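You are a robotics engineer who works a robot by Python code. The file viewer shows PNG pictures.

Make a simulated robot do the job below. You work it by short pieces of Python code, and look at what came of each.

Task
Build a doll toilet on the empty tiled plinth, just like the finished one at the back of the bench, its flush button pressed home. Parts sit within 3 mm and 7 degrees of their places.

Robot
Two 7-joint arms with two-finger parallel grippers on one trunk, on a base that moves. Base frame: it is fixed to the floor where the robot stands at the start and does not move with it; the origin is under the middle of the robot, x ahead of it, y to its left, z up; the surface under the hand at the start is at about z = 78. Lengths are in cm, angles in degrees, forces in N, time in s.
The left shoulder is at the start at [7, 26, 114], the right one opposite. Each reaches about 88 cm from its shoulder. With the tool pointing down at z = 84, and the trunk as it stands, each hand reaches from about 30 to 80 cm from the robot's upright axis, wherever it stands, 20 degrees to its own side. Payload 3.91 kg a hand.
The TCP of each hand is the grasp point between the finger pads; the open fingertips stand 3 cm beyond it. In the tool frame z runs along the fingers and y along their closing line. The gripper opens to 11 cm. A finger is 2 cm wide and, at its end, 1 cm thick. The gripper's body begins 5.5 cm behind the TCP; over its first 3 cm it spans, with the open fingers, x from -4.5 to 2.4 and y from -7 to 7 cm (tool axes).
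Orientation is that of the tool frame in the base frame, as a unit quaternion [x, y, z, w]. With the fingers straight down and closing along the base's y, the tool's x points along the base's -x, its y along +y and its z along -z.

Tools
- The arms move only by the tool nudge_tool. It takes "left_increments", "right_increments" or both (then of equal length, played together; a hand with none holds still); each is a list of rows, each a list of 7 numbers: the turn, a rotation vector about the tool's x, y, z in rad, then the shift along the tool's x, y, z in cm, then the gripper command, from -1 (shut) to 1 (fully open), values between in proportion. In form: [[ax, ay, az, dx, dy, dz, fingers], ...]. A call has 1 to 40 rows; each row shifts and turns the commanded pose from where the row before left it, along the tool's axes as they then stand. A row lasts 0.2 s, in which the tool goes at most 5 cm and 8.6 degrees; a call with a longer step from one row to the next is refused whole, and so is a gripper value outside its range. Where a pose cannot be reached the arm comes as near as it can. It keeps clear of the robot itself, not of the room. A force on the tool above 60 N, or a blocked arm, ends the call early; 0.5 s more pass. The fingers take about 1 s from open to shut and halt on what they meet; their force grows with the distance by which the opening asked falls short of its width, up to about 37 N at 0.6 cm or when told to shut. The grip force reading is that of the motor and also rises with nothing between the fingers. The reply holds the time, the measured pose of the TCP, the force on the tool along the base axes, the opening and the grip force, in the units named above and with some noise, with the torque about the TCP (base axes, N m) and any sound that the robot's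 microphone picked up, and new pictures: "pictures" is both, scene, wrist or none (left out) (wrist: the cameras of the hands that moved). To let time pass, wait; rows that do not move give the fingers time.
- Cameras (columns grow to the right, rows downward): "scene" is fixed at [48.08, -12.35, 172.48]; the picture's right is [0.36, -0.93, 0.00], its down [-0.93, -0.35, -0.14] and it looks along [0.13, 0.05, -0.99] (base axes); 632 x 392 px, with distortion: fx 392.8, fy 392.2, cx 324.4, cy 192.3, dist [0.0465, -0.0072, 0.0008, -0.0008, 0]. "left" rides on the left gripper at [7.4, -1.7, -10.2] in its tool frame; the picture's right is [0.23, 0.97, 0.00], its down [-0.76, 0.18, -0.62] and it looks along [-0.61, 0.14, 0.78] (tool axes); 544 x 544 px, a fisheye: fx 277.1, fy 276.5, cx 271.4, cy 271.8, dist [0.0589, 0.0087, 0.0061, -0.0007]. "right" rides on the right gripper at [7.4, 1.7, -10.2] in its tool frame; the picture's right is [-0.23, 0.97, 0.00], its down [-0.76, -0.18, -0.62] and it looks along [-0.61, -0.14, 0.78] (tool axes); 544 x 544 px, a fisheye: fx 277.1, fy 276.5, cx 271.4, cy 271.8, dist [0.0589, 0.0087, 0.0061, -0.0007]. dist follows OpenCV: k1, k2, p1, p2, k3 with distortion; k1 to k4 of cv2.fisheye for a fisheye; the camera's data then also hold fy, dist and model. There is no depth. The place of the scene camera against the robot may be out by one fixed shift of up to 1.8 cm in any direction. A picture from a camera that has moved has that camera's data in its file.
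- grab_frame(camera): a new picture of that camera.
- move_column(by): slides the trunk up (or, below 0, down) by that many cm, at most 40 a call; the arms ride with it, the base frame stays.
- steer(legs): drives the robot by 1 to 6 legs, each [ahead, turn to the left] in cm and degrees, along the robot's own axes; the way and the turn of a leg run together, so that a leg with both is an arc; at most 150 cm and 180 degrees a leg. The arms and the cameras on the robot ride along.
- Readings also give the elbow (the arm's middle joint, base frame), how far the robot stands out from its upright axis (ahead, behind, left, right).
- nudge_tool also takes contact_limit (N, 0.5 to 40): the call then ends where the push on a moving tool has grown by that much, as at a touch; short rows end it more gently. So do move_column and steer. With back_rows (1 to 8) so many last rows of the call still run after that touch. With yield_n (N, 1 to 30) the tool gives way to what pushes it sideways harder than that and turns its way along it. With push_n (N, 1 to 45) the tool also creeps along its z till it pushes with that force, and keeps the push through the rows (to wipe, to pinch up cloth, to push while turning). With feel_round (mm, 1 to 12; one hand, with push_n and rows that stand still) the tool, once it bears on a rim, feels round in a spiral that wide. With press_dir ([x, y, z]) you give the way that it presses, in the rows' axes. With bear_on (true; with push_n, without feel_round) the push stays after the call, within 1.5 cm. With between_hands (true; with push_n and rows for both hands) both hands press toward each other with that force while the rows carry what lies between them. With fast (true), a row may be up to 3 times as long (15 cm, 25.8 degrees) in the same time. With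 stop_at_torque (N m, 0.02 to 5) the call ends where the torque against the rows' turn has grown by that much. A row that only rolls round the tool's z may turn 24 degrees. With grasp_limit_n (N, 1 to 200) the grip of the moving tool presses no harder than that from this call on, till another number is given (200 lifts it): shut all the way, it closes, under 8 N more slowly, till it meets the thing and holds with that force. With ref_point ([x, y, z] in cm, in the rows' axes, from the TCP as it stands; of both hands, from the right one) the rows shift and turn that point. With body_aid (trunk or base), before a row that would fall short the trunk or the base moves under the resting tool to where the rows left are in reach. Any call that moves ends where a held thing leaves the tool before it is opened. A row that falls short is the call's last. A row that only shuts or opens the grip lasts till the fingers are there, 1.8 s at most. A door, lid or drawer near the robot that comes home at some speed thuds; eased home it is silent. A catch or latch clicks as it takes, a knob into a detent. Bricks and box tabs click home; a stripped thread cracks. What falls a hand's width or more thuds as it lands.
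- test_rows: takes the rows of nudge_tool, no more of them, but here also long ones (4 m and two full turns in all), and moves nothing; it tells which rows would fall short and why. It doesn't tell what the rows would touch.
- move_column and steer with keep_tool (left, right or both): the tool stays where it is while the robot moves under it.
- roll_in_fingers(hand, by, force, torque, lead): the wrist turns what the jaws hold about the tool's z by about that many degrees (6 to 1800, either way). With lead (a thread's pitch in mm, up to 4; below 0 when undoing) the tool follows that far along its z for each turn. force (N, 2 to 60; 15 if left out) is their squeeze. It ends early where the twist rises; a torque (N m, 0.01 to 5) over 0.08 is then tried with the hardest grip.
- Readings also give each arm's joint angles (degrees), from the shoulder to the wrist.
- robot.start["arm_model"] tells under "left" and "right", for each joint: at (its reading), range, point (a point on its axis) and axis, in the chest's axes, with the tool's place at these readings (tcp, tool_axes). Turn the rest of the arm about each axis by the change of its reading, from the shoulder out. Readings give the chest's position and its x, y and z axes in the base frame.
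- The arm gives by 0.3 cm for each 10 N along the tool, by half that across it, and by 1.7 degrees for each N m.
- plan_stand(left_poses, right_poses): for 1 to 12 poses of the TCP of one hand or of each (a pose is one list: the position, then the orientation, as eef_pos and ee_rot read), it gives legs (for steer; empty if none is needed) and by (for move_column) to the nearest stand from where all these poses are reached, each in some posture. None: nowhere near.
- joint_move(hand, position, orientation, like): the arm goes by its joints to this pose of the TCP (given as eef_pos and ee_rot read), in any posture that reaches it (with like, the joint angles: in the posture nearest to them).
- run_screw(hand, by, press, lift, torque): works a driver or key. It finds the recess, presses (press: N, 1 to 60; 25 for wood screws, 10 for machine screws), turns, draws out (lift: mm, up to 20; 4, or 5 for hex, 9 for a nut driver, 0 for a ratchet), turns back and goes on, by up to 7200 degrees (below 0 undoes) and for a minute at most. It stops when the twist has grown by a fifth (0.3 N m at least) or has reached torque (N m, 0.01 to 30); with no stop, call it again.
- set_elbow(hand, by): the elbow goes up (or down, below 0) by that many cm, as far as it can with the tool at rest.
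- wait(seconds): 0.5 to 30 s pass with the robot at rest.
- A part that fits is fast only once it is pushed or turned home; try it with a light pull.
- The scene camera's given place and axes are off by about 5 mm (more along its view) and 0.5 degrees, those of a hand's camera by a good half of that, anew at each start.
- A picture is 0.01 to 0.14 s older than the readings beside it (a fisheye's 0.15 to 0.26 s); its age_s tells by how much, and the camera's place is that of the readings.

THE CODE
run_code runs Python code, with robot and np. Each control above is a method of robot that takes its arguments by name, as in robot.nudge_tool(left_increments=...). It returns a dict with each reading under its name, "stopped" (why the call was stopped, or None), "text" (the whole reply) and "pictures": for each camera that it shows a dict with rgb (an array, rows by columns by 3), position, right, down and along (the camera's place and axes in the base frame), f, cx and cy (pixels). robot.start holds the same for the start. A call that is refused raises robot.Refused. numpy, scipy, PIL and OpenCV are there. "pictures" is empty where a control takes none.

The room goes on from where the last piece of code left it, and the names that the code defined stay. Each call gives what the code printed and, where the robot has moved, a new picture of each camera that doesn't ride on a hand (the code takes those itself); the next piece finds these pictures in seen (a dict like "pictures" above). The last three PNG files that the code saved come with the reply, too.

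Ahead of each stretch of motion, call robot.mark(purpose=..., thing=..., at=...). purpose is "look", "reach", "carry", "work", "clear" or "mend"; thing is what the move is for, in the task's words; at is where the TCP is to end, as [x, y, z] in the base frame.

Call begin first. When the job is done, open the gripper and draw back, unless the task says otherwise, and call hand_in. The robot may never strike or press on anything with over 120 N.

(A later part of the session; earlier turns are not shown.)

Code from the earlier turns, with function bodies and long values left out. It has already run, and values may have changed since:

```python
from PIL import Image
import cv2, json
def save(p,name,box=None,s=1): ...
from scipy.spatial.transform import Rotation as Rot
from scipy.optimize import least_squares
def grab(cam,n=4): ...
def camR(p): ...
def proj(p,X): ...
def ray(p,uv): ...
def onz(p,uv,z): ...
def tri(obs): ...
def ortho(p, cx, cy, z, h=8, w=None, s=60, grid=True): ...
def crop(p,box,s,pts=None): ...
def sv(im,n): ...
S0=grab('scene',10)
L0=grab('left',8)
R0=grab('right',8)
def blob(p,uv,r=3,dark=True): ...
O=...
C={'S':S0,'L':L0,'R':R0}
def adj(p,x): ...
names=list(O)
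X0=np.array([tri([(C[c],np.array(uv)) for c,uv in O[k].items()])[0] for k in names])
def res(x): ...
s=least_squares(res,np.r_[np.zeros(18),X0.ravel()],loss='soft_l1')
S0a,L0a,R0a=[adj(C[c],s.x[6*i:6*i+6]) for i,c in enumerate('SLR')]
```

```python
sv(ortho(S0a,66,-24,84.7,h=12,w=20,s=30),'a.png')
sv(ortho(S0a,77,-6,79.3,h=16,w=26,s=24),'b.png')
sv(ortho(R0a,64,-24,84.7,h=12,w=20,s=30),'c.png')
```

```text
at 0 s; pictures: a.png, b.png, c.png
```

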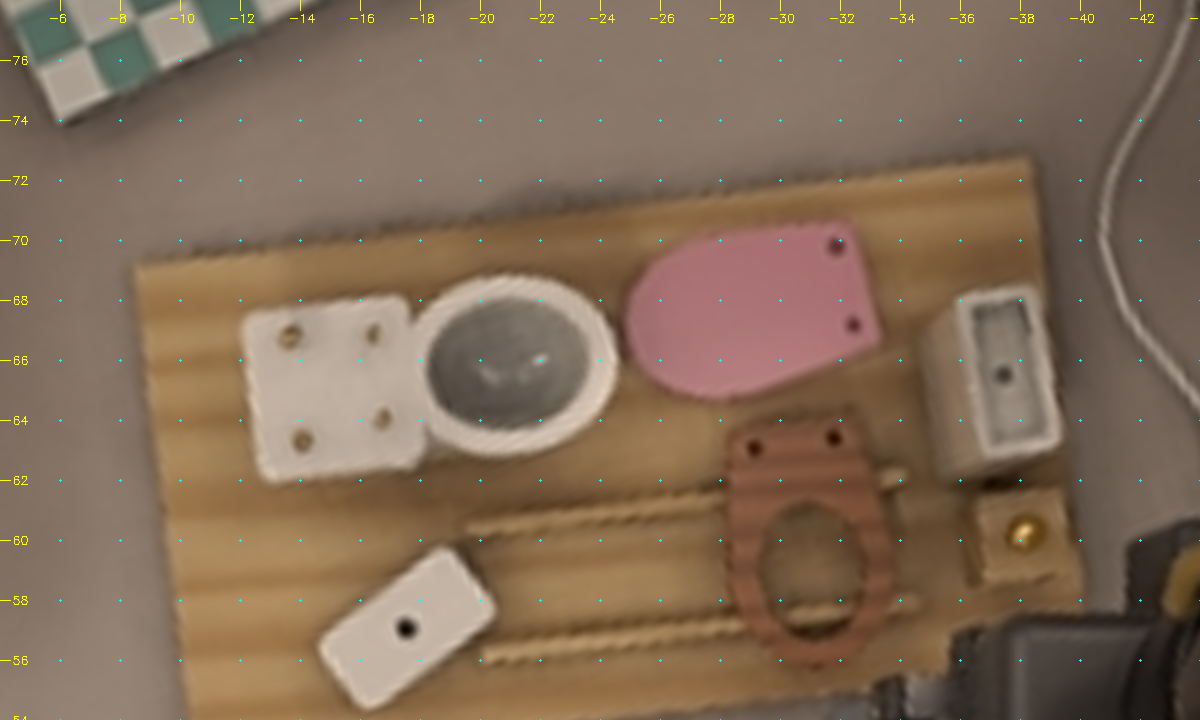

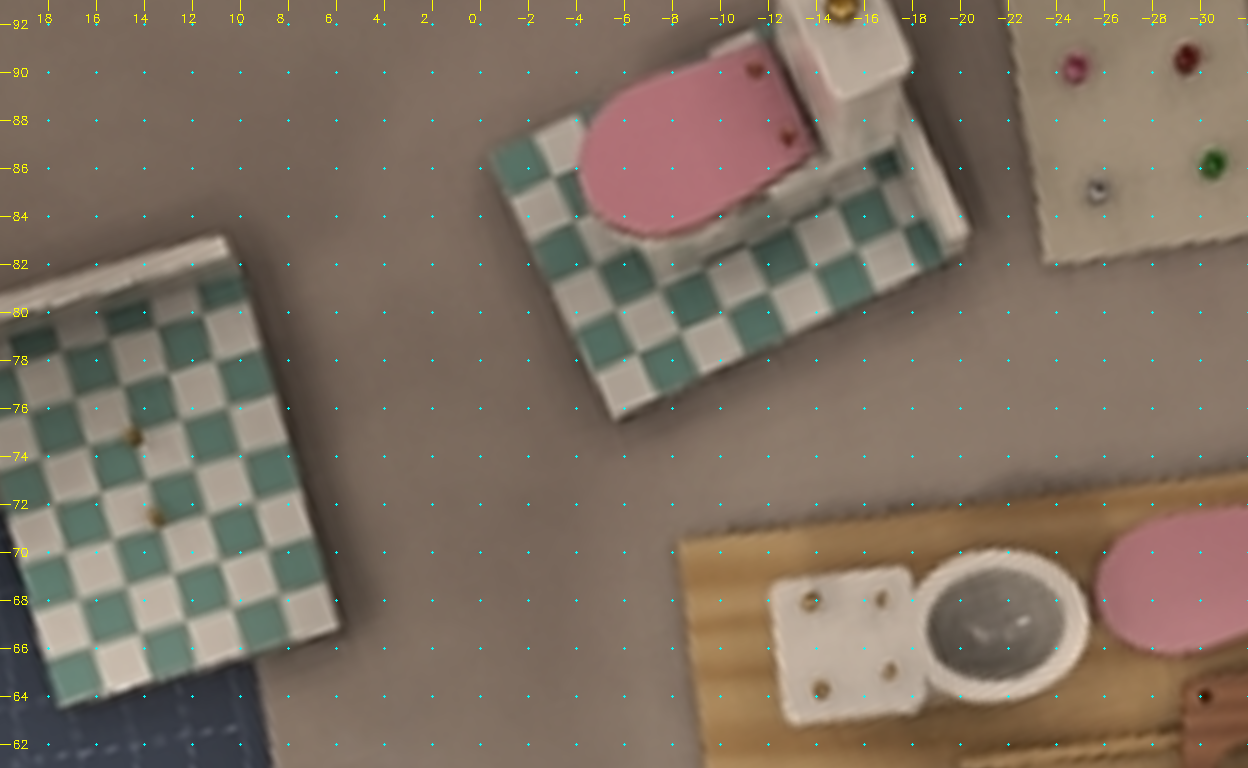

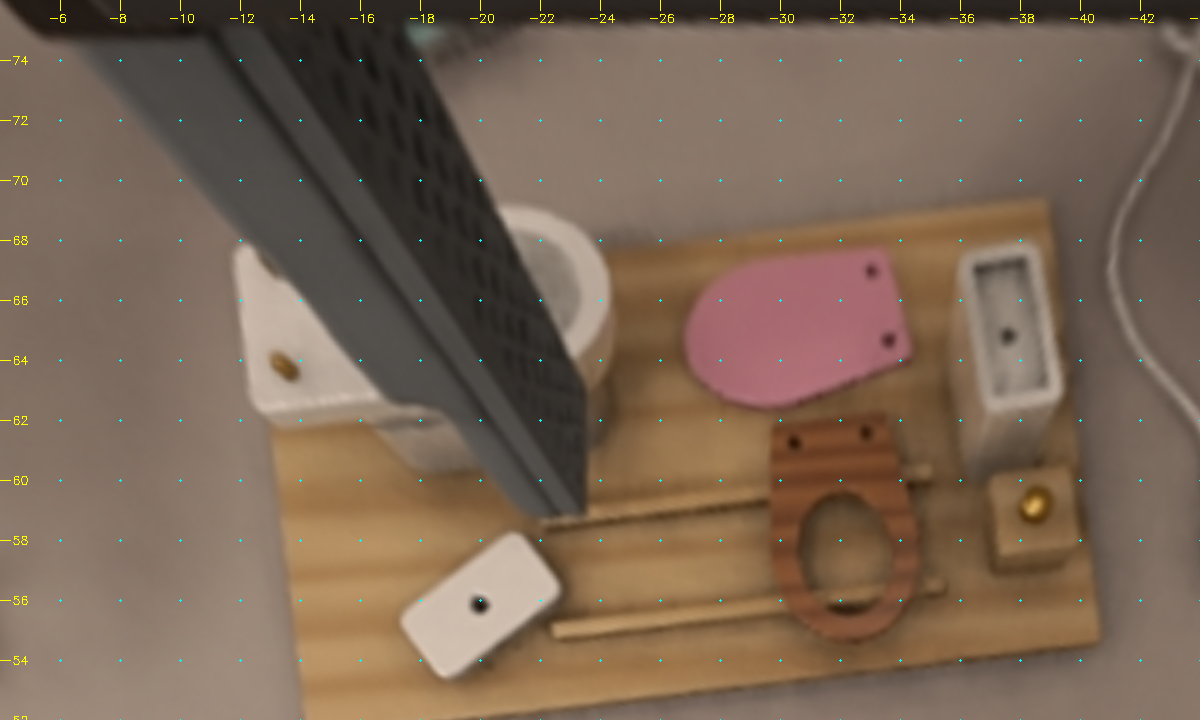

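```python
for uv in [(0,236),(260,262),(330,277),(460,300),(631,328)]: print(onz(S0a,uv,77.8).round(1))
for uv in [(100,104),(170,101),(240,102),(320,110),(430,128)]: print('L',onz(L0a,uv,77.8).round(1))
def Rtool(yaw): return Rot.from_euler('z',yaw,degrees=True)*Rot.from_quat([0,1,0,0])
def pose(x,y,z,yaw): return [x,y,z]+list(Rtool(yaw).as_quat())
P=[pose(65.8,-20,85,95.5),pose(72,13.6,86,16),pose(60,-32,82,8.5),pose(68,-29.5,81.5,103.5),pose(72,13.6,89,196),pose(65.8,-37.8,85,100),pose(78.5,15.5,92,16),pose(57.6,-17.9,81.5,35),pose(60.8,-39.2,84,10),pose(78.5,15.5,101,16)]
r=robot.plan_stand(right_poses=P); print(r['text'])
AM=robot.start['arm_model']
def fk(hand,q,chest=None):
    m=AM[hand]; Rr=np.eye(3); t=np.zeros(3); pts=[]
    for i in range(7):
        a=np.array(m['axis'][i]);a/=np.linalg.norm(a); p=np.array(m['point'][i])
        pts.append(Rr@p+t)
        Ri=Rot.from_rotvec(a*np.radians(q[i]-m['at'][i])).as_matrix()
        t=t+Rr@(p-Ri@p); Rr=Rr@Ri
    return Rr@np.array(m['tcp'])+t, Rr@np.array(m['tool_axes']).T, np.array(pts)
def ik(hand,base,pos,Rt,q0,cz=113.8):
    Rb=Rot.from_euler('z',base[2],degrees=True).as_matrix()
    p=Rb.T@(np.array(pos)-[base[0],base[1],cz]); Rm=Rb.T@Rt.as_matrix()
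    rg=np.array(AM[hand]['range'])
    def f(q):
        t,Rr,_=fk(hand,q); return np.r_[t-p,30*Rot.from_matrix(Rr@Rm.T).as_rotvec(),(q-q0)*0.001]
    s=least_squares(f,np.clip(q0,rg[:,0]+3.1,rg[:,1]-3.1),bounds=(rg[:,0]+3,rg[:,1]-3))
    return s.x,np.linalg.norm(s.fun[:6])
q0=np.array(AM['right']['at'])
for base in [(8,2,25),(10,1.5,20),(6,2,35),(10,3,30)]:
    print(base)
    for p in P:
        q,e=ik('right',base,p[:3],Rot.from_quat(p[3:]),np.r_[q0[:6],60]); print('  ',p[:3],q.round(0),round(e,2))
```

```text
[22.7 60.5 77.8]
[38.4  1.7 77.8]
[ 41.1 -14.9  77.8]
[ 47.1 -44.7  77.8]
[ 55.2 -81.4  77.8]
L [ 43.5 -16.6  77.8]
L [42.3 -7.2 77.8]
L [41.1  1.2 77.8]
L [39.9 10.6 77.8]
L [37.3 25.3 77.8]
legs: [[0.0, 45.0], [31.82, 0.0], [0.0, -45.0]]
by: 0.0
(8, 2, 25)
   [65.8, -20, 85] [ 111.   63. -126.  114.  -71.    2.   68.] 0.0
   [72, 13.6, 86] [  95.   12. -106.   64.  -79.   12.  151.] 0.0
   [60, -32, 82] [ 114.   85. -129.  120.  -77.   -5.  140.] 0.0
   [68, -29.5, 81.5] [ 111.   72. -132.  103.  -68.    1.   41.] 0.0
   [72, 13.6, 89] [ 110.    7. -135.   73.  -54.   31.  -13.] 0.0
   [65.8, -37.8, 85] [ 127.   85. -136.  102.  -81.    1.   31.] 0.0
   [78.5, 15.5, 92] [ 101.   -4. -137.   31.  -72.   46.  137.] 0.0
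   [57.6, -17.9, 81.5] [ 105.   62. -126.  130.  -68.   -9.  145.] 0.0
   [60.8, -39.2, 84] [ 64.  94. -73. 111. -81.  -2. 123.] 0.0
   [78.5, 15.5, 101] [ 111.   -5. -144.   34.  -74.   57.  137.] 0.57
(10, 1.5, 20)
   [65.8, -20, 85] [ 109.   55. -123.  115.  -69.    2.   72.] 0.0
   [72, 13.6, 86] [  95.    4. -106.   59.  -79.   12.  150.] 0.0
   [60, -32, 82] [ 111.   77. -128.  122.  -72.   -5.  144.] 0.0
   [68, -29.5, 81.5] [ 108.   65. -130.  105.  -66.    2.   45.] 0.0
   [72, 13.6, 89] [ 110.   -1. -135.   70.  -52.   33.  -12.] 0.0
   [65.8, -37.8, 85] [ 118.   78. -130.  105.  -77.    2.   36.] 0.0
   [78.5, 15.5, 92] [ 102.  -12. -144.   30.  -66.   54.  143.] 0.09
   [57.6, -17.9, 81.5] [ 103.   53. -123.  130.  -67.   -9.  148.] 0.0
   [60.8, -39.2, 84] [ 119.   86. -128.  114.  -81.   -2.  127.] 0.0
   [78.5, 15.5, 101] [ 111.  -12. -144.   35.  -69.   59.  142.] 1.04
(6, 2, 35)
   [65.8, -20, 85] [ 118.   80. -128.  116.  -79.   -0.   64.] 0.0
   [72, 13.6, 86] [  97.   28. -108.   76.  -77.   10.  156.] 0.0
   [60, -32, 82] [  94.  102. -105.  119.  -81.   -6.  133.] 0.0
   [68, -29.5, 81.5] [ 116.   90. -128.  103.  -78.   -3.   34.] 0.0
   [72, 13.6, 89] [ 112.   24. -133.   82.  -58.   24.  -14.] 0.0
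   [65.8, -37.8, 85] [ 74. 101. -83. 101. -81.   1.  25.] 0.0
   [78.5, 15.5, 92] [ 102.   17. -117.   46.  -81.   24.  137.] 0.0
   [57.6, -17.9, 81.5] [ 112.   79. -131.  133.  -73.  -10.  141.] 0.0
   [60.8, -39.2, 84] [ 84. 108. -94. 110. -81.  -1. 116.] 0.0
   [78.5, 15.5, 101] [ 113.   13. -132.   45.  -81.   41.  136.] 0.0
(10, 3, 30)
   [65.8, -20, 85] [ 116.   75. -128.  122.  -76.   -1.   70.] 0.0
   [72, 13.6, 86] [  97.   23. -106.   81.  -77.    8.  162.] 0.0
   [60, -32, 82] [  95.   98. -107.  125.  -81.   -7.  138.] 0.0
   [68, -29.5, 81.5] [ 115.   86. -130.  110.  -76.   -3.   39.] 0.0
   [72, 13.6, 89] [ 111.   19. -129.   87.  -59.   22.  -10.] 0.0
   [65.8, -37.8, 85] [ 69.  99. -78. 108. -81.   0.  29.] 0.0
   [78.5, 15.5, 92] [ 102.   15. -112.   56.  -81.   20.  144.] 0.0
   [57.6, -17.9, 81.5] [ 109.   72. -131.  138.  -70.  -13.  147.] 0.0
   [60.8, -39.2, 84] [ 83. 106. -93. 116. -81.  -2. 120.] 0.0
   [78.5, 15.5, 101] [ 114.   11. -123.   55.  -81.   35.  143.] 0.0
at 0 s; pictures: scene
```

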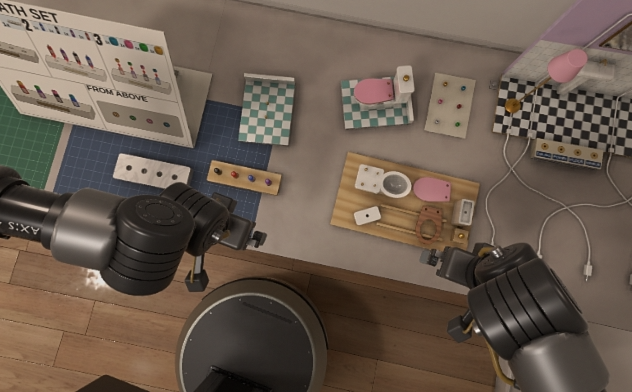

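```python
robot.mark(purpose='reach',thing='toilet bowl',at=[70,0.5,104])
r=robot.steer(legs=[[8,31]]); print(r['text'])
R1=grab('right',8); L1=grab('left',6); S1=grab('scene',8)
st=r
save(R1,'r.png',None,2); save(L1,'l.png',None,2)
```

```text
clock: 2.3
left_eef_pos: [43.53, 30.43, 102.69]
left_ee_rot: [-0.267, 0.964, 0.0, 0.0]
left_contact_force: [0.1, -0.1, 0.1]
left_moment: [-0.01, -0.03, 0.03]
left_grip_width: 11.01
left_finger_force: 0.0
left_joint angles: [121.0, 9.5, -101.7, 107.8, -74.2, 27.1, -171.0]
left_elbow: [26.52, 47.86, 132.91]
right_eef_pos: [69.96, -0.1, 103.95]
right_ee_rot: [-0.267, 0.964, 0.0, -0.001]
right_contact_force: [-0.9, 0.4, 0.2]
right_moment: [-0.05, -0.01, -0.01]
right_grip_width: 10.97
right_finger_force: 0.0
right_joint angles: [126.0, 40.0, -117.1, 98.4, -83.7, 26.2, 143.4]
right_elbow: [60.23, -22.39, 131.02]
trunk travel left (down, up): [-65.0, 29.0]
robot x, y, heading: [7.75, 2.01, 31.1]
stands out: [57.8, 28.4, 35.7, 56.2]
chest position: [7.67, 2.08, 113.95]
chest axes: [[0.8572, 0.515, -0.0007], [-0.515, 0.8572, -0.0005], [0.0003, 0.0008, 1.0]]
at 2 s; pictures: scene, r.png, l.png
```

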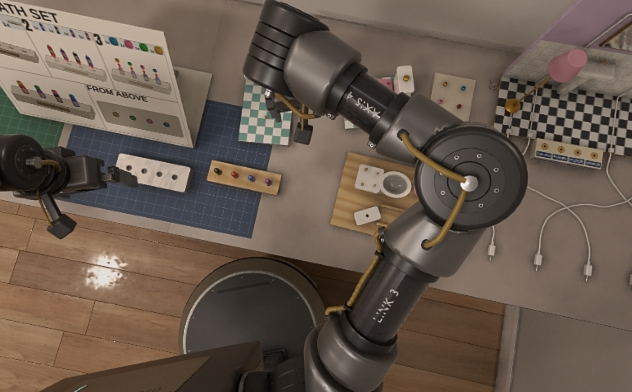

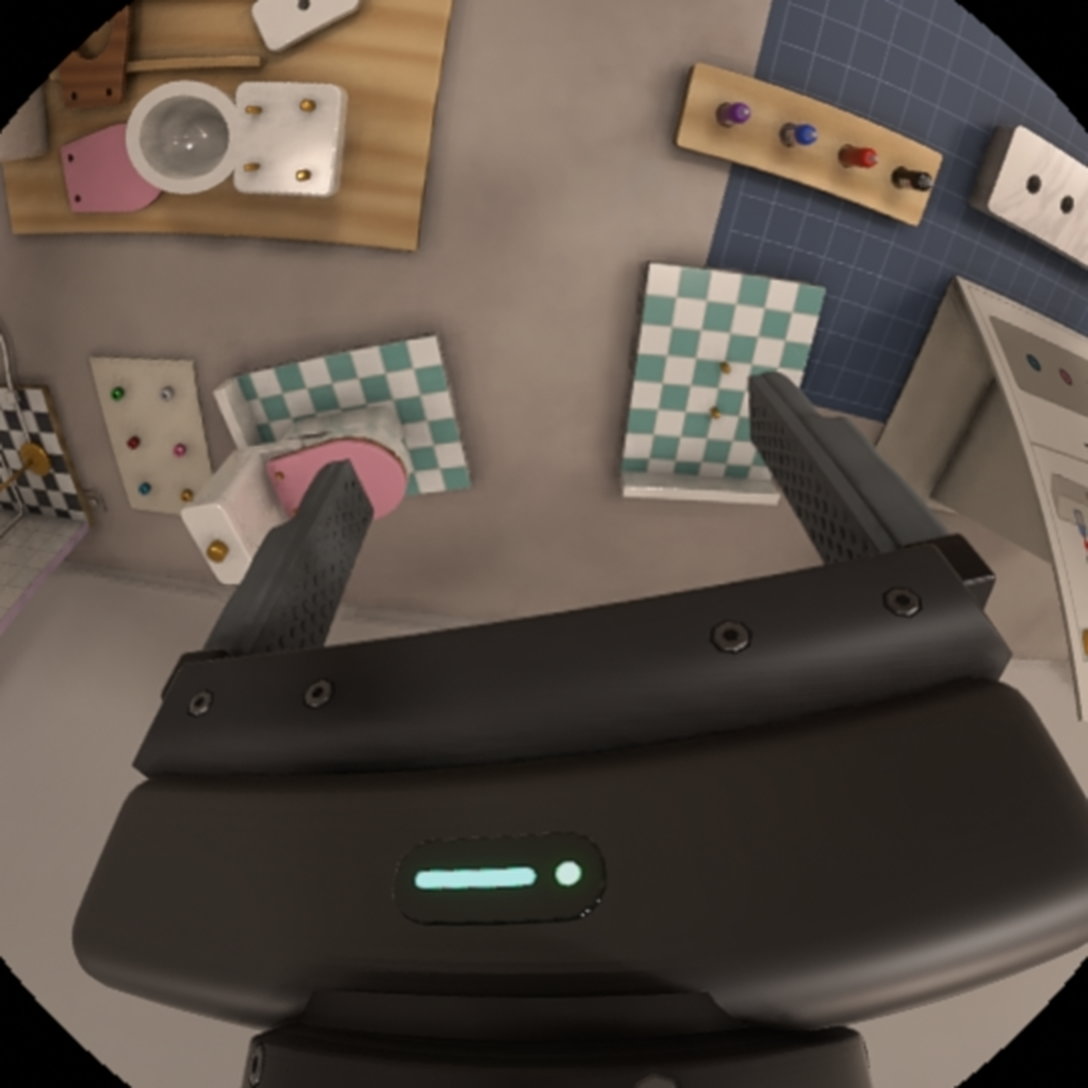

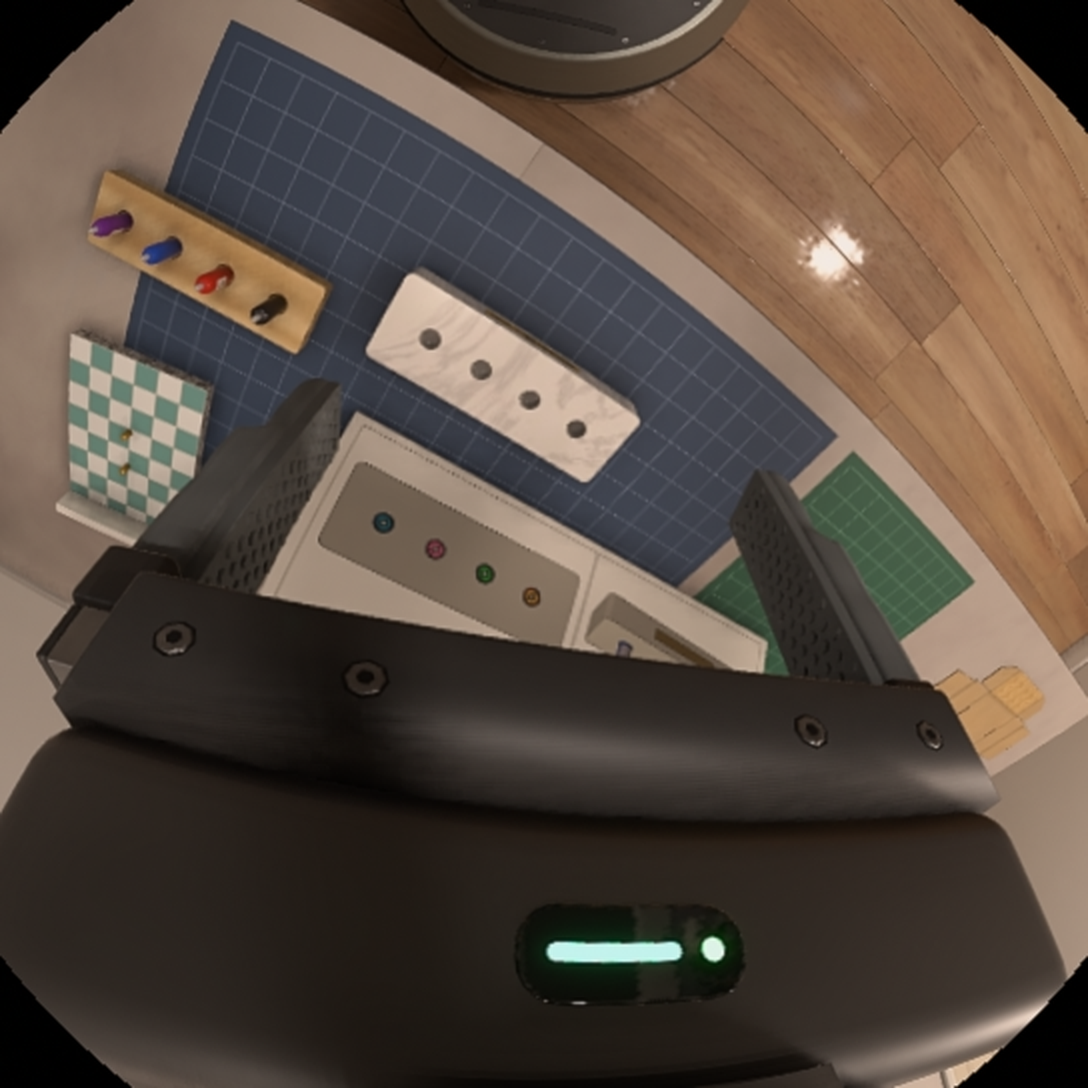

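```python
sv(crop(R1,(85,160,245,300),7),'a.png')
sv(crop(R1,(295,120,425,260),7),'b.png')
sv(crop(R1,(15,0,235,130),6),'c.png')
print(R1['position'])
print([robot.grab_frame(camera='right')['pictures']['right']['position'] for i in range(4)])
print(robot.grab_frame(camera='right')['text'])
```

```text
[ 63.01  -2.43 114.18]
[array([ 63.01,  -2.43, 114.18]), array([ 63.01,  -2.43, 114.18]), array([ 63.01,  -2.43, 114.18]), array([ 63.01,  -2.43, 114.18])]
taken
at 2 s; pictures: a.png, b.png, c.png
```

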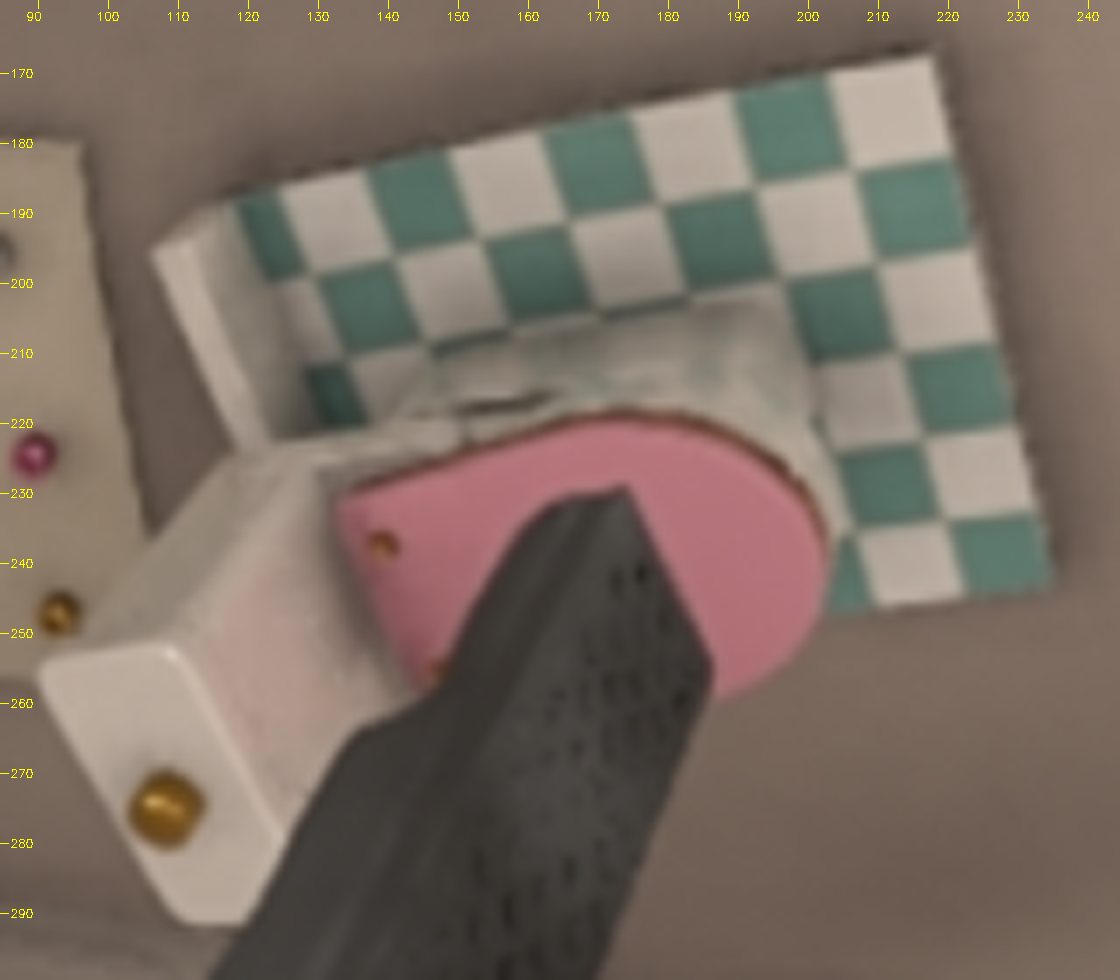

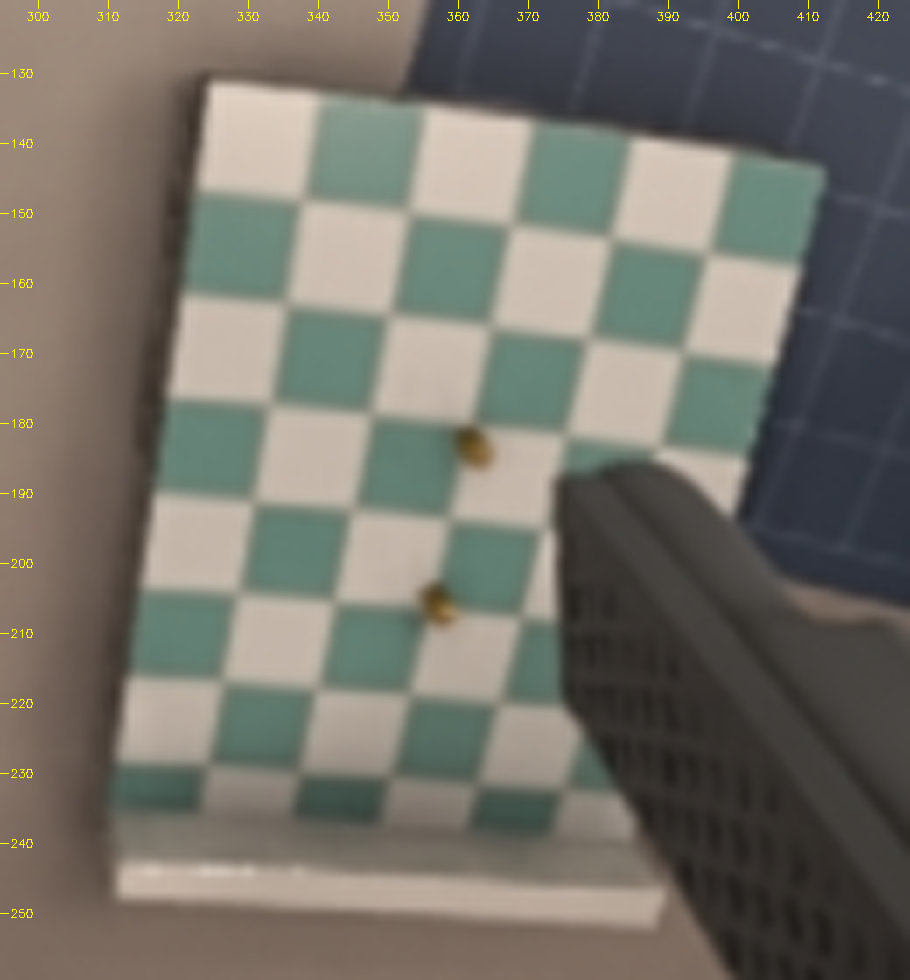

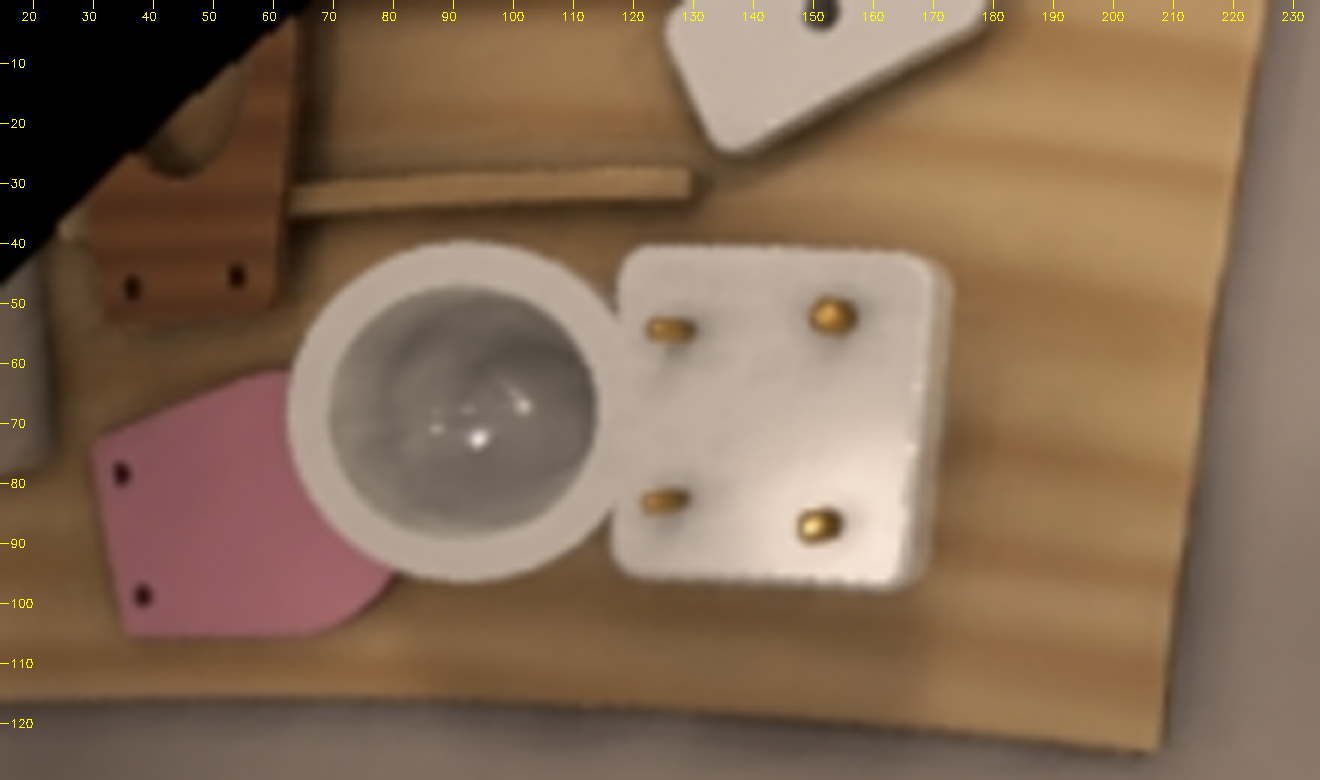

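```python
def Rz(a): return Rot.from_euler('z',a,degrees=True).as_matrix()
def plX(pl,uvw,t=2.0):
    return np.asarray(uvw,float)@Rz(pl[3]).T+np.array(pl[:3])
def plI(pl,X): return (np.asarray(X,float)-np.array(pl[:3]))@Rz(pl[3])
def corners(p,pl,show=None,thr=0.75,t=(2,2)):
    g=p['rgb'][...,0].astype(np.float32); out={}
    from scipy.ndimage import map_coordinates as mc
    for i in range(1,8):
        for j in range(-2,3):
            c=np.array([t[0]*i,t[1]*j,0.]); uv=proj(p,plX(pl,c))
            H,W=g.shape
            if not(8<uv[0]<W-8 and 8<uv[1]<H-8): continue
            a=np.linspace(-.6,.6,15); A,B=np.meshgrid(a,a)
            d=proj(p,plX(pl,c+np.stack([A,B,0*A],-1)))-uv
            sg=(1 if (i+j)%2 else -1)
            px=np.linalg.norm(d[7,14])/.6
            w=max(0.8/px,0.04)
            T=(np.tanh(A/w)*np.tanh(B/w)).ravel(); T/=np.linalg.norm(T)
            def sc(x):
                v=mc(g,[(d[...,1]+x[1]).ravel(),(d[...,0]+x[0]).ravel()],order=1); v=v-v.mean()
                return abs(v@T)/(np.linalg.norm(v)+1e-6),v
            rr=min(0.55*px,6)
            best=max(((sc(uv+[dx,dy])[0],dx,dy) for dx in np.linspace(-rr,rr,9) for dy in np.linspace(-rr,rr,9)))
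            from scipy.optimize import minimize
            x0=uv+best[1:]
            m=minimize(lambda x:-sc(x)[0],x0,method='Nelder-Mead',options=dict(xatol=.01,fatol=1e-5,initial_simplex=[x0,x0+[.5,0],x0+[0,.5]]))
            if -m.fun>thr and sc(m.x)[1].std()>8 and np.linalg.norm(m.x-uv)<rr*1.6: out[(i,j)]=(m.x,-m.fun)
    return out
PL=np.array([65.2,11.65,79.3,16.]); 
a=onz(S0a,(340.5,80),79.3);b=onz(S0a,(344.6,128),79.3);print(a,b)
PM=np.r_[(a+b)/2,np.degrees(np.arctan2((a-b)[1],(a-b)[0]))-90]; print(PM)
pics={'S0':S0,'L0':L0,'R0':R0,'R1':R1,'L1':L1}
CK={}
for n,p in [('S0',S0a),('L0',L0a),('R1',R1),('L1',L1)]:
    for k,pl in (('P',PL),('M',PM)):
        c=corners(p,pl,thr=.93)
        if c:
            CK[n,k]=c; print(n,k,len(c),np.round(np.mean([v[0]-proj(p,plX(pl,[2*i,2*j,0])) for (i,j),v in c.items()],0),1),np.round(np.std([v[0]-proj(p,plX(pl,[2*i,2*j,0])) for (i,j),v in c.items()],0),1))
sv(crop(R1,(85,120,425,300),3,[v[0] for k in 'PM' for v in CK['R1',k].values()]),'a.png')
sv(crop(S0,(230,55,430,155),5,[v[0] for k in 'PM' for v in CK['S0',k].values()]),'b.png')
```

```text
[86.67124946 -0.28762606 79.3       ] [75.62868855 -5.52288334 79.3       ]
[ 81.14996901  -2.9052547   79.3        -64.63445829]
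S0 P 34 [ 0.1 -0.5] [0.3 0.3]
S0 M 13 [0.4 0.3] [0.3 0.1]
L0 P 21 [-0.2  0.8] [0.3 0.3]
R1 P 28 [-3.1 -2.7] [0.4 0.3]
R1 M 15 [-1.5 -4.3] [0.1 0.2]
L1 P 32 [-2.9  0.9] [0.2 0.2]
at 2 s; pictures: a.png, b.png
```

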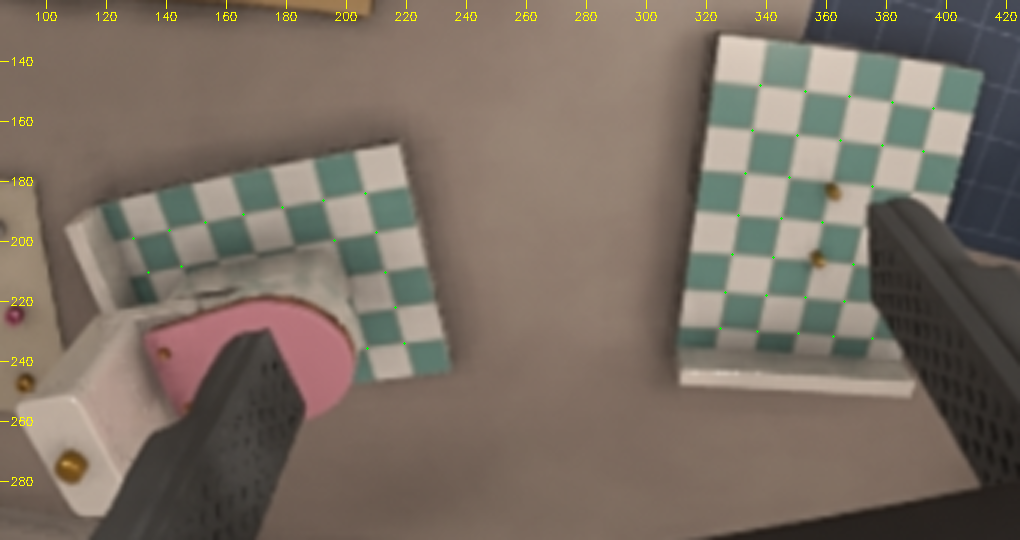

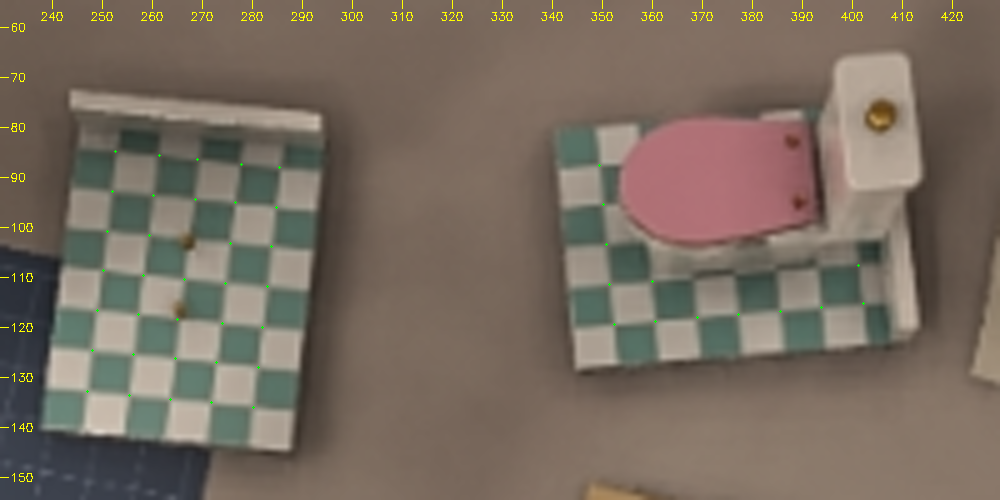

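```python
def adjc(p,m,e=None):
    # m: mount error in camera axes, e: reading error in base axes
    q=dict(p); M=camR(p)
    pos=p['position']+m[:3]@M
    M=Rot.from_rotvec(np.radians(m[3:])).as_matrix().T@M
    if e is not None:
        pos=pos+e[:3]; M=M@Rot.from_rotvec(np.radians(e[3:])).as_matrix().T
    q['position']=pos; q['right'],q['down'],q['along']=M
    return q
OB={k:{c+'0':np.array(uv,float) for c,uv in o.items()} for k,o in O.items() if k not in('pegTN','plNL','plNR')}
OB['seatA']['R1']=blob(R1,(53.7,45.7),2.5);OB['seatB']['R1']=blob(R1,(36.6,47.5),2.5)
OB['pinkN']['R1']=blob(R1,(34.8,78.4),2.5);OB['pinkF']['R1']=blob(R1,(38.3,98.7),2.5)
OB['trayFL']['R1']=np.array([207.8,124.7])
for k,(a,b,c) in {'h1':((128.4,167.2),(473,230.7),(288,214.5)),'h2':((143.7,170.4),(455,228.3),(264.5,199.8)),'h3':((158.8,173.5),(435.5,225.3),(240,184.5)),'h4':((174,176.5),(414.5,222.3),(215,169.3))}.items():
    OB[k]={'S0':blob(S0,a,4),'L0':blob(L0,b,5.5),'L1':blob(L1,c,7)}
OB['h4']['R1']=blob(R1,(516.5,92),6); OB['h3']['R1']=blob(R1,(533.3,102),5.5)
def BA(verbose=True):
    global CAM,PL,PM,TS,PT,MNT
    hp=[n for n in pics if n[0]!='S']; nm=[k for k in OB if len(OB[k])>1]
    Xi=np.array([tri([(pics[c],uv) for c,uv in OB[k].items()])[0] for k in nm])
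    x0=np.r_[np.zeros(18),PL,PM[[0,1,3]],2,2,np.zeros(6*len(hp)),Xi.ravel()]
    def un(x):
        m=dict(zip('SLR',x[:18].reshape(3,6))); pl=x[18:22]; pm=np.array([x[22],x[23],x[20],x[24]]); ts=x[25:27]
        e=dict(zip(hp,x[27:27+6*len(hp)].reshape(-1,6)))
        cams={n:adjc(p,m[n[0]],e.get(n)) for n,p in pics.items()}
        return m,pl,pm,ts,e,cams,dict(zip(nm,x[27+6*len(hp):].reshape(-1,3)))
    def f(x,det=False):
        m,pl,pm,ts,e,cams,pt=un(x)
        r=[m['S'][:3]/1.0,m['S'][3:]/.4,m['L'][:3]/.2,m['L'][3:]/.25,m['R'][:3]/.2,m['R'][3:]/.25,(ts-2)/.03]
        for n in hp: r+= [e[n][:3]/.09,e[n][3:]/.08]
        for (n,k),c in CK.items():
            ij=np.array(list(c)); uv=np.array([v[0] for v in c.values()])
            d=proj(cams[n],plX(pl if k=='P' else pm,np.c_[ij*ts,np.zeros(len(ij))]))-uv
            r.append(d.ravel()/.2)
            if det: print(n,k,np.sqrt((d**2).mean()).round(2),end='; ')
        for n in pics:
            ks=[k for k in nm if n in OB[k]]
            if ks:
                d=proj(cams[n],np.array([pt[k] for k in ks]))-np.array([OB[k][n] for k in ks]); r.append(d.ravel()/.35)
                if det:
                    for k,dd in zip(ks,d):
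                        if np.abs(dd).max()>.7: print('\n big',n,k,dd.round(1),end='')
        return np.concatenate(r)
    s=least_squares(f,x0,loss='soft_l1',f_scale=1.5,x_scale='jac')
    MNT,PL,PM,TS,e,CAM,PT=un(s.x)
    if verbose:
        f(s.x,True); print()
        for k in MNT: print(k,MNT[k].round(2))
        for k in e: print(k,e[k].round(2))
        print('PL',PL.round(2),'PM',PM.round(2),'TS',TS.round(3))
        for k in PT: print(k,PT[k].round(2),end='; ')
BA()
```

```text
S0 P 0.13; S0 M 0.09; L0 P 0.09; R1 P 0.14; R1 M 0.16; L1 P 0.15; 
S [-0.67 -0.54  1.13 -0.51 -0.4   0.09]
L [ 0.06 -0.06  0.33  0.03 -0.13  0.16]
R [-0.02  0.13 -0.31 -0.38  0.06 -0.1 ]
L0 [ 0.09  0.02 -0.1  -0.   -0.01  0.04]
R0 [-0.04 -0.03 -0.04 -0.03  0.02  0.  ]
R1 [ 0.01  0.04  0.11  0.04 -0.03  0.01]
L1 [-0.06 -0.03  0.04 -0.    0.01 -0.07]
PL [65.2  11.44 79.45 15.14] PM [ 80.94  -3.15  79.45 -64.65] TS [2.007 2.006]
tlid [ 57.61 -17.88  79.99]; seatA [ 63.88 -30.06  80.01]; seatB [ 64.28 -32.83  80.03]; pinkN [ 68.38 -33.74  79.2 ]; pinkF [ 71.12 -33.07  79.23]; tank [ 65.76 -37.75  83.43]; button [ 60.75 -39.08  81.5 ]; trayNL [ 52.8  -10.42  78.52]; trayFL [70.57 -8.32 78.51]; trayFR [ 74.36 -40.14  78.75]; rackNL [52.06 20.43 79.6 ]; rackFL [56.95 21.22 79.53]; rackFR [59.63  4.47 79.22]; rackNR [54.71  3.7  79.26]; h1 [48.31 38.1  80.45]; h2 [48.88 34.54 80.44]; h3 [49.46 30.99 80.43]; h4 [50.04 27.42 80.4 ];
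at 2 s; pictures: none, as the robot has not moved
```

```python
def orthoF(p,pl,u0,u1,v0,v1,z,s=60,grid=True):
    # frame pl: u up, v left
    n=int((u1-u0)*s);m=int((v1-v0)*s); ii,jj=np.mgrid[0:n,0:m]
    X=plX(pl,np.stack([u1-ii/s,v1-jj/s,np.full((n,m),z,float)],-1))
    uv=proj(p,X).astype(np.float32)
    im=cv2.remap(p['rgb'],uv[...,0],uv[...,1],cv2.INTER_CUBIC)
    if grid:
        for u in range(int(np.ceil(u0)),int(u1)+1):
            i=int(round((u1-u)*s)); cv2.putText(im,str(u),(2,i+4),0,.4,(255,255,0),1)
            for v in range(int(np.ceil(v0)),int(v1)+1): cv2.circle(im,(int(round((v1-v)*s)),i),1,(0,255,255),-1)
        for v in range(int(np.ceil(v0)),int(v1)+1): cv2.putText(im,str(v),(int(round((v1-v)*s))-5,12),0,.4,(255,255,0),1)
    return im
def goldc(p,uv,r):
    im=p['rgb'].astype(float); g=(im[...,0]-im[...,2])/(im.sum(2)+30)
    q=dict(p); q['rgb']=np.repeat(g[...,None],3,2); return blob(q,uv,r,False)
X,e=tri([(CAM['S0'],np.array([389.5,94.8])),(CAM['R1'],np.array([139.1,237.5]))]); print('model pin',plI(PM,X).round(2),e)
print('far pin',plI(PM,onz(CAM['S0'],(388,82.7),X[2])).round(2))
X,e=tri([(CAM['S0'],goldc(S0,(405.5,77.5),4.5)),(CAM['R1'],goldc(R1,(108.2,275.2),7))]); print('model button',plI(PM,X).round(2),e)
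for nm_,a in {'peg1':{'S0':(265.3,116.3),'R1':(362.2,183.5),'L0':(279.2,309.3),'L1':(62.8,217.5)},'peg2':{'S0':(267,102.7),'R1':(357,206),'L1':(62,234)}}.items():
    X,e=tri([(CAM[c],goldc(pics[c],uv,3 if c=='S0' else 4.5)) for c,uv in a.items()]); print(nm_,plI(PL,X).round(2),e)
BP={}
for nm_,a in {'tN':{'S0':(361.9,183.6),'R1':(153.3,52.2),'R0':(445.7,212.5)},'tF':{'S0':(365.6,168.9),'R1':(151,87)},'hN':{'S0':(374.2,184.9),'R1':(126.2,54.3)},'hF':{'S0':(377.2,172.8),'R1':(125.3,83)}}.items():
    X,e=tri([(CAM[c],goldc(pics[c],uv,3 if c=='S0' else 5.5)) for c,uv in a.items()]); print(nm_,X.round(2),e); BP[nm_]=X
sv(np.hstack([orthoF(CAM['R1'],PM,-1,17,-7,7,0,45),orthoF(CAM['R1'],PL,-1,17,-7,7,0,45)]),'a.png')
sv(np.hstack([orthoF(CAM['R1'],PM,-1,17,-7,7,7.3,45),orthoF(CAM['S0'],PM,-1,17,-7,7,7.3,45)]),'b.png')
```

```text
model pin [10.04 -1.41  7.58] [array([-0. , -0.1]), array([-0.1, -0.2])]
far pin [9.98 1.38 7.58]
model button [12.81  0.07 12.76] [array([0., 0.]), array([0., 0.])]
peg1 [6.32 0.01 0.44] [array([ 0. , -0.1]), array([-0. , -0.1]), array([ 0.1, -0.1]), array([-0.1,  0. ])]
peg2 [ 9.74 -0.02  0.43] [array([-0.1, -0. ]), array([-0.1, -0.1]), array([-0.,  0.])]
tN [ 63.19 -14.05  85.77] [array([-0. , -0.1]), array([-0.2, -0.1]), array([-0. , -0.1])]
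tF [ 66.62 -13.69  85.5 ] [array([-0.1,  0.1]), array([-0.1,  0.3])]
hN [ 63.83 -16.74  85.92] [array([-0. ,  0.1]), array([-0.1,  0.1])]
hF [ 66.62 -16.4   85.94] [array([ 0., -0.]), array([ 0., -0.])]
at 2 s; pictures: a.png, b.png
```

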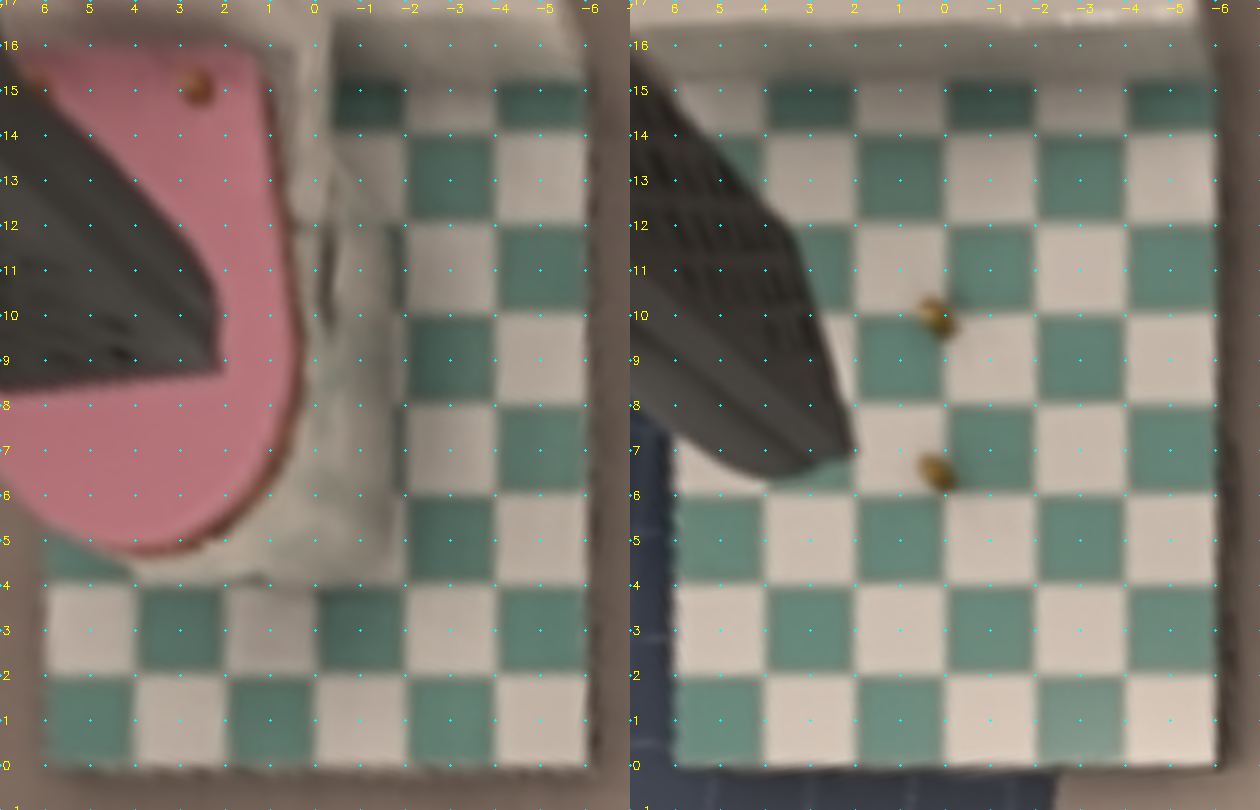

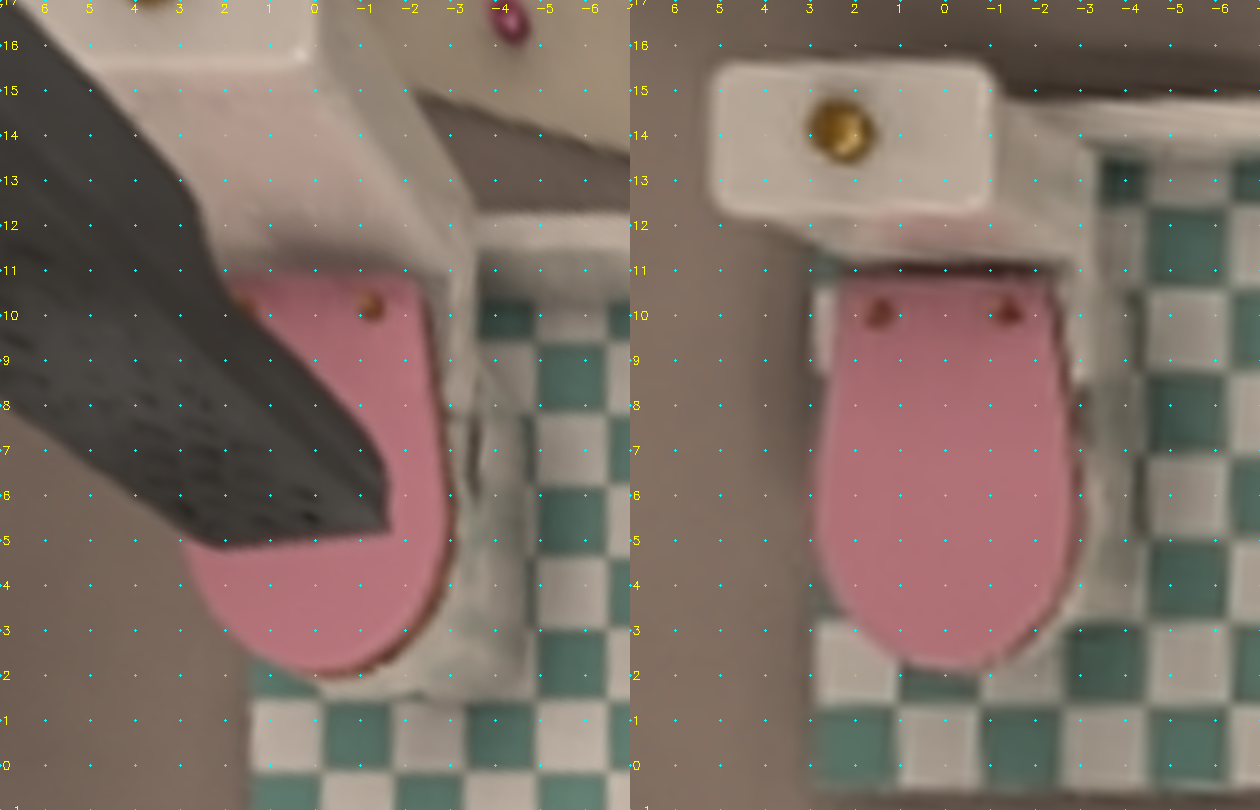

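```python
hm=(BP['hN']+BP['hF'])/2
yb=96.5
PB=np.r_[hm[:2]-10*np.array([np.cos(np.radians(yb)),np.sin(np.radians(yb))]),78.55,yb]
sv(np.hstack([orthoF(CAM[c],PB,1,16,-4,4,6.5,52) for c in('S0','R1','R0')]),'a.png')
from scipy.interpolate import PchipInterpolator, CubicSpline
CMD={'p':np.array(st['right_eef_pos'],float),'R':Rtool(31.0),'g':1.0}
def yawof(R):
    x=R.as_matrix()[:,0]; return np.degrees(np.arctan2(-x[1],-x[0]))
def gcmd(w): return float(np.clip(w/11*2-1,-1,1))
def rows_from(poses,gs):
    p,R=CMD['p'],CMD['R']; rows=[]
    for (p2,R2),g in zip(poses,gs):
        rows.append([float(v) for v in np.r_[(R.inv()*R2).as_rotvec(),R.inv().apply(p2-p),g]]); p,R=p2,R2
    return rows
def path(wps,g=None,v=3.0,w=7.0,nmin=3,gfrom=0.0,gto=0.7,rnd=2.0):
    # wps: list of (x,y,z,yaw) ; yaw continuous from present; corners are rounded
    y0=CMD.get('yaw',yawof(CMD['R']))
    W=np.array([np.r_[CMD['p'],y0]]+[list(a) for a in wps],float)
    sc=np.array([1,1,1,v/w]); 
    seg=np.array([max(np.linalg.norm(d[:3]),abs(d[3])*v/w,1e-4) for d in np.diff(W,axis=0)])
    cs=np.r_[0,np.cumsum(seg)]; ss=np.linspace(0,cs[-1],600)
    D=np.stack([np.interp(ss,cs,W[:,k]) for k in range(4)],1)
    if len(W)>2 and rnd>0:
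        h=max(1,min(int(rnd/cs[-1]*600),290)); Dp=np.r_[2*D[0]-D[h:0:-1],D,2*D[-1]-D[-2:-h-2:-1]]
        ker=np.ones(2*h+1)/(2*h+1); D=np.stack([np.convolve(Dp[:,k],ker,'valid') for k in range(4)],1)
    n=max(nmin,int(np.ceil(cs[-1]/v))+3)
    vel=np.minimum(np.minimum(np.arange(n)+.6,n-np.arange(n)-.6),3.); f=np.cumsum(vel)/vel.sum()
    Q=np.stack([np.interp(f*cs[-1],ss,D[:,k]) for k in range(4)],1)
    g1=CMD['g'] if g is None else g
    gs=CMD['g']+(g1-CMD['g'])*np.clip(((np.arange(n)+1)/n-gfrom)/(gto-gfrom),0,1)
    poses=[(q[:3],Rtool(q[3])) for q in Q]
    return rows_from(poses,gs),Q[-1],g1
LOG=[]
def brief(r):
    R=Rot.from_quat(r['right_ee_rot'])
    print('t',r['clock'],'pos',r['right_eef_pos'],'yaw %.1f'%yawof(R),'z-axis',R.as_matrix()[:2,2].round(3),'F',r['right_contact_force'],'M',r['right_moment'],'w',r['right_grip_width'],'ff',r['right_finger_force'],'q',r['right_joint angles'],'stopped',r['stopped'])
    std=('clock','left_','right_','trunk','robot x','stands','chest')
    for l in r['text'].split('\n'):
        if not l.startswith(std): print('  >>',l)
def go(wps,g=None,kw={},hold=0,test=False,**k):
    global st
    rows,q,g1=path(wps,g,**k)
    rows+= [[0,0,0,0,0,0,g1]]*hold
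    if test:
        print(len(rows),robot.test_rows(right_increments=rows)['text']); return
    st=robot.nudge_tool(right_increments=rows,**kw)
    CMD.update(p=q[:3].copy(),R=Rtool(q[3]),yaw=q[3],g=g1)
    LOG.append((q,st)); brief(st); print('  meas-cmd',(np.array(st['right_eef_pos'])-q[:3]).round(2))
    return st
G=plX(PB,[10.2,0,0]); print(G)
go([(G[0],G[1],93.5,yb)],g=gcmd(8.2),test=True)
```

```text
[ 65.20166399 -16.36697117  78.55      ]
13 every row is in reach
at 2 s; pictures: scene, a.png
```

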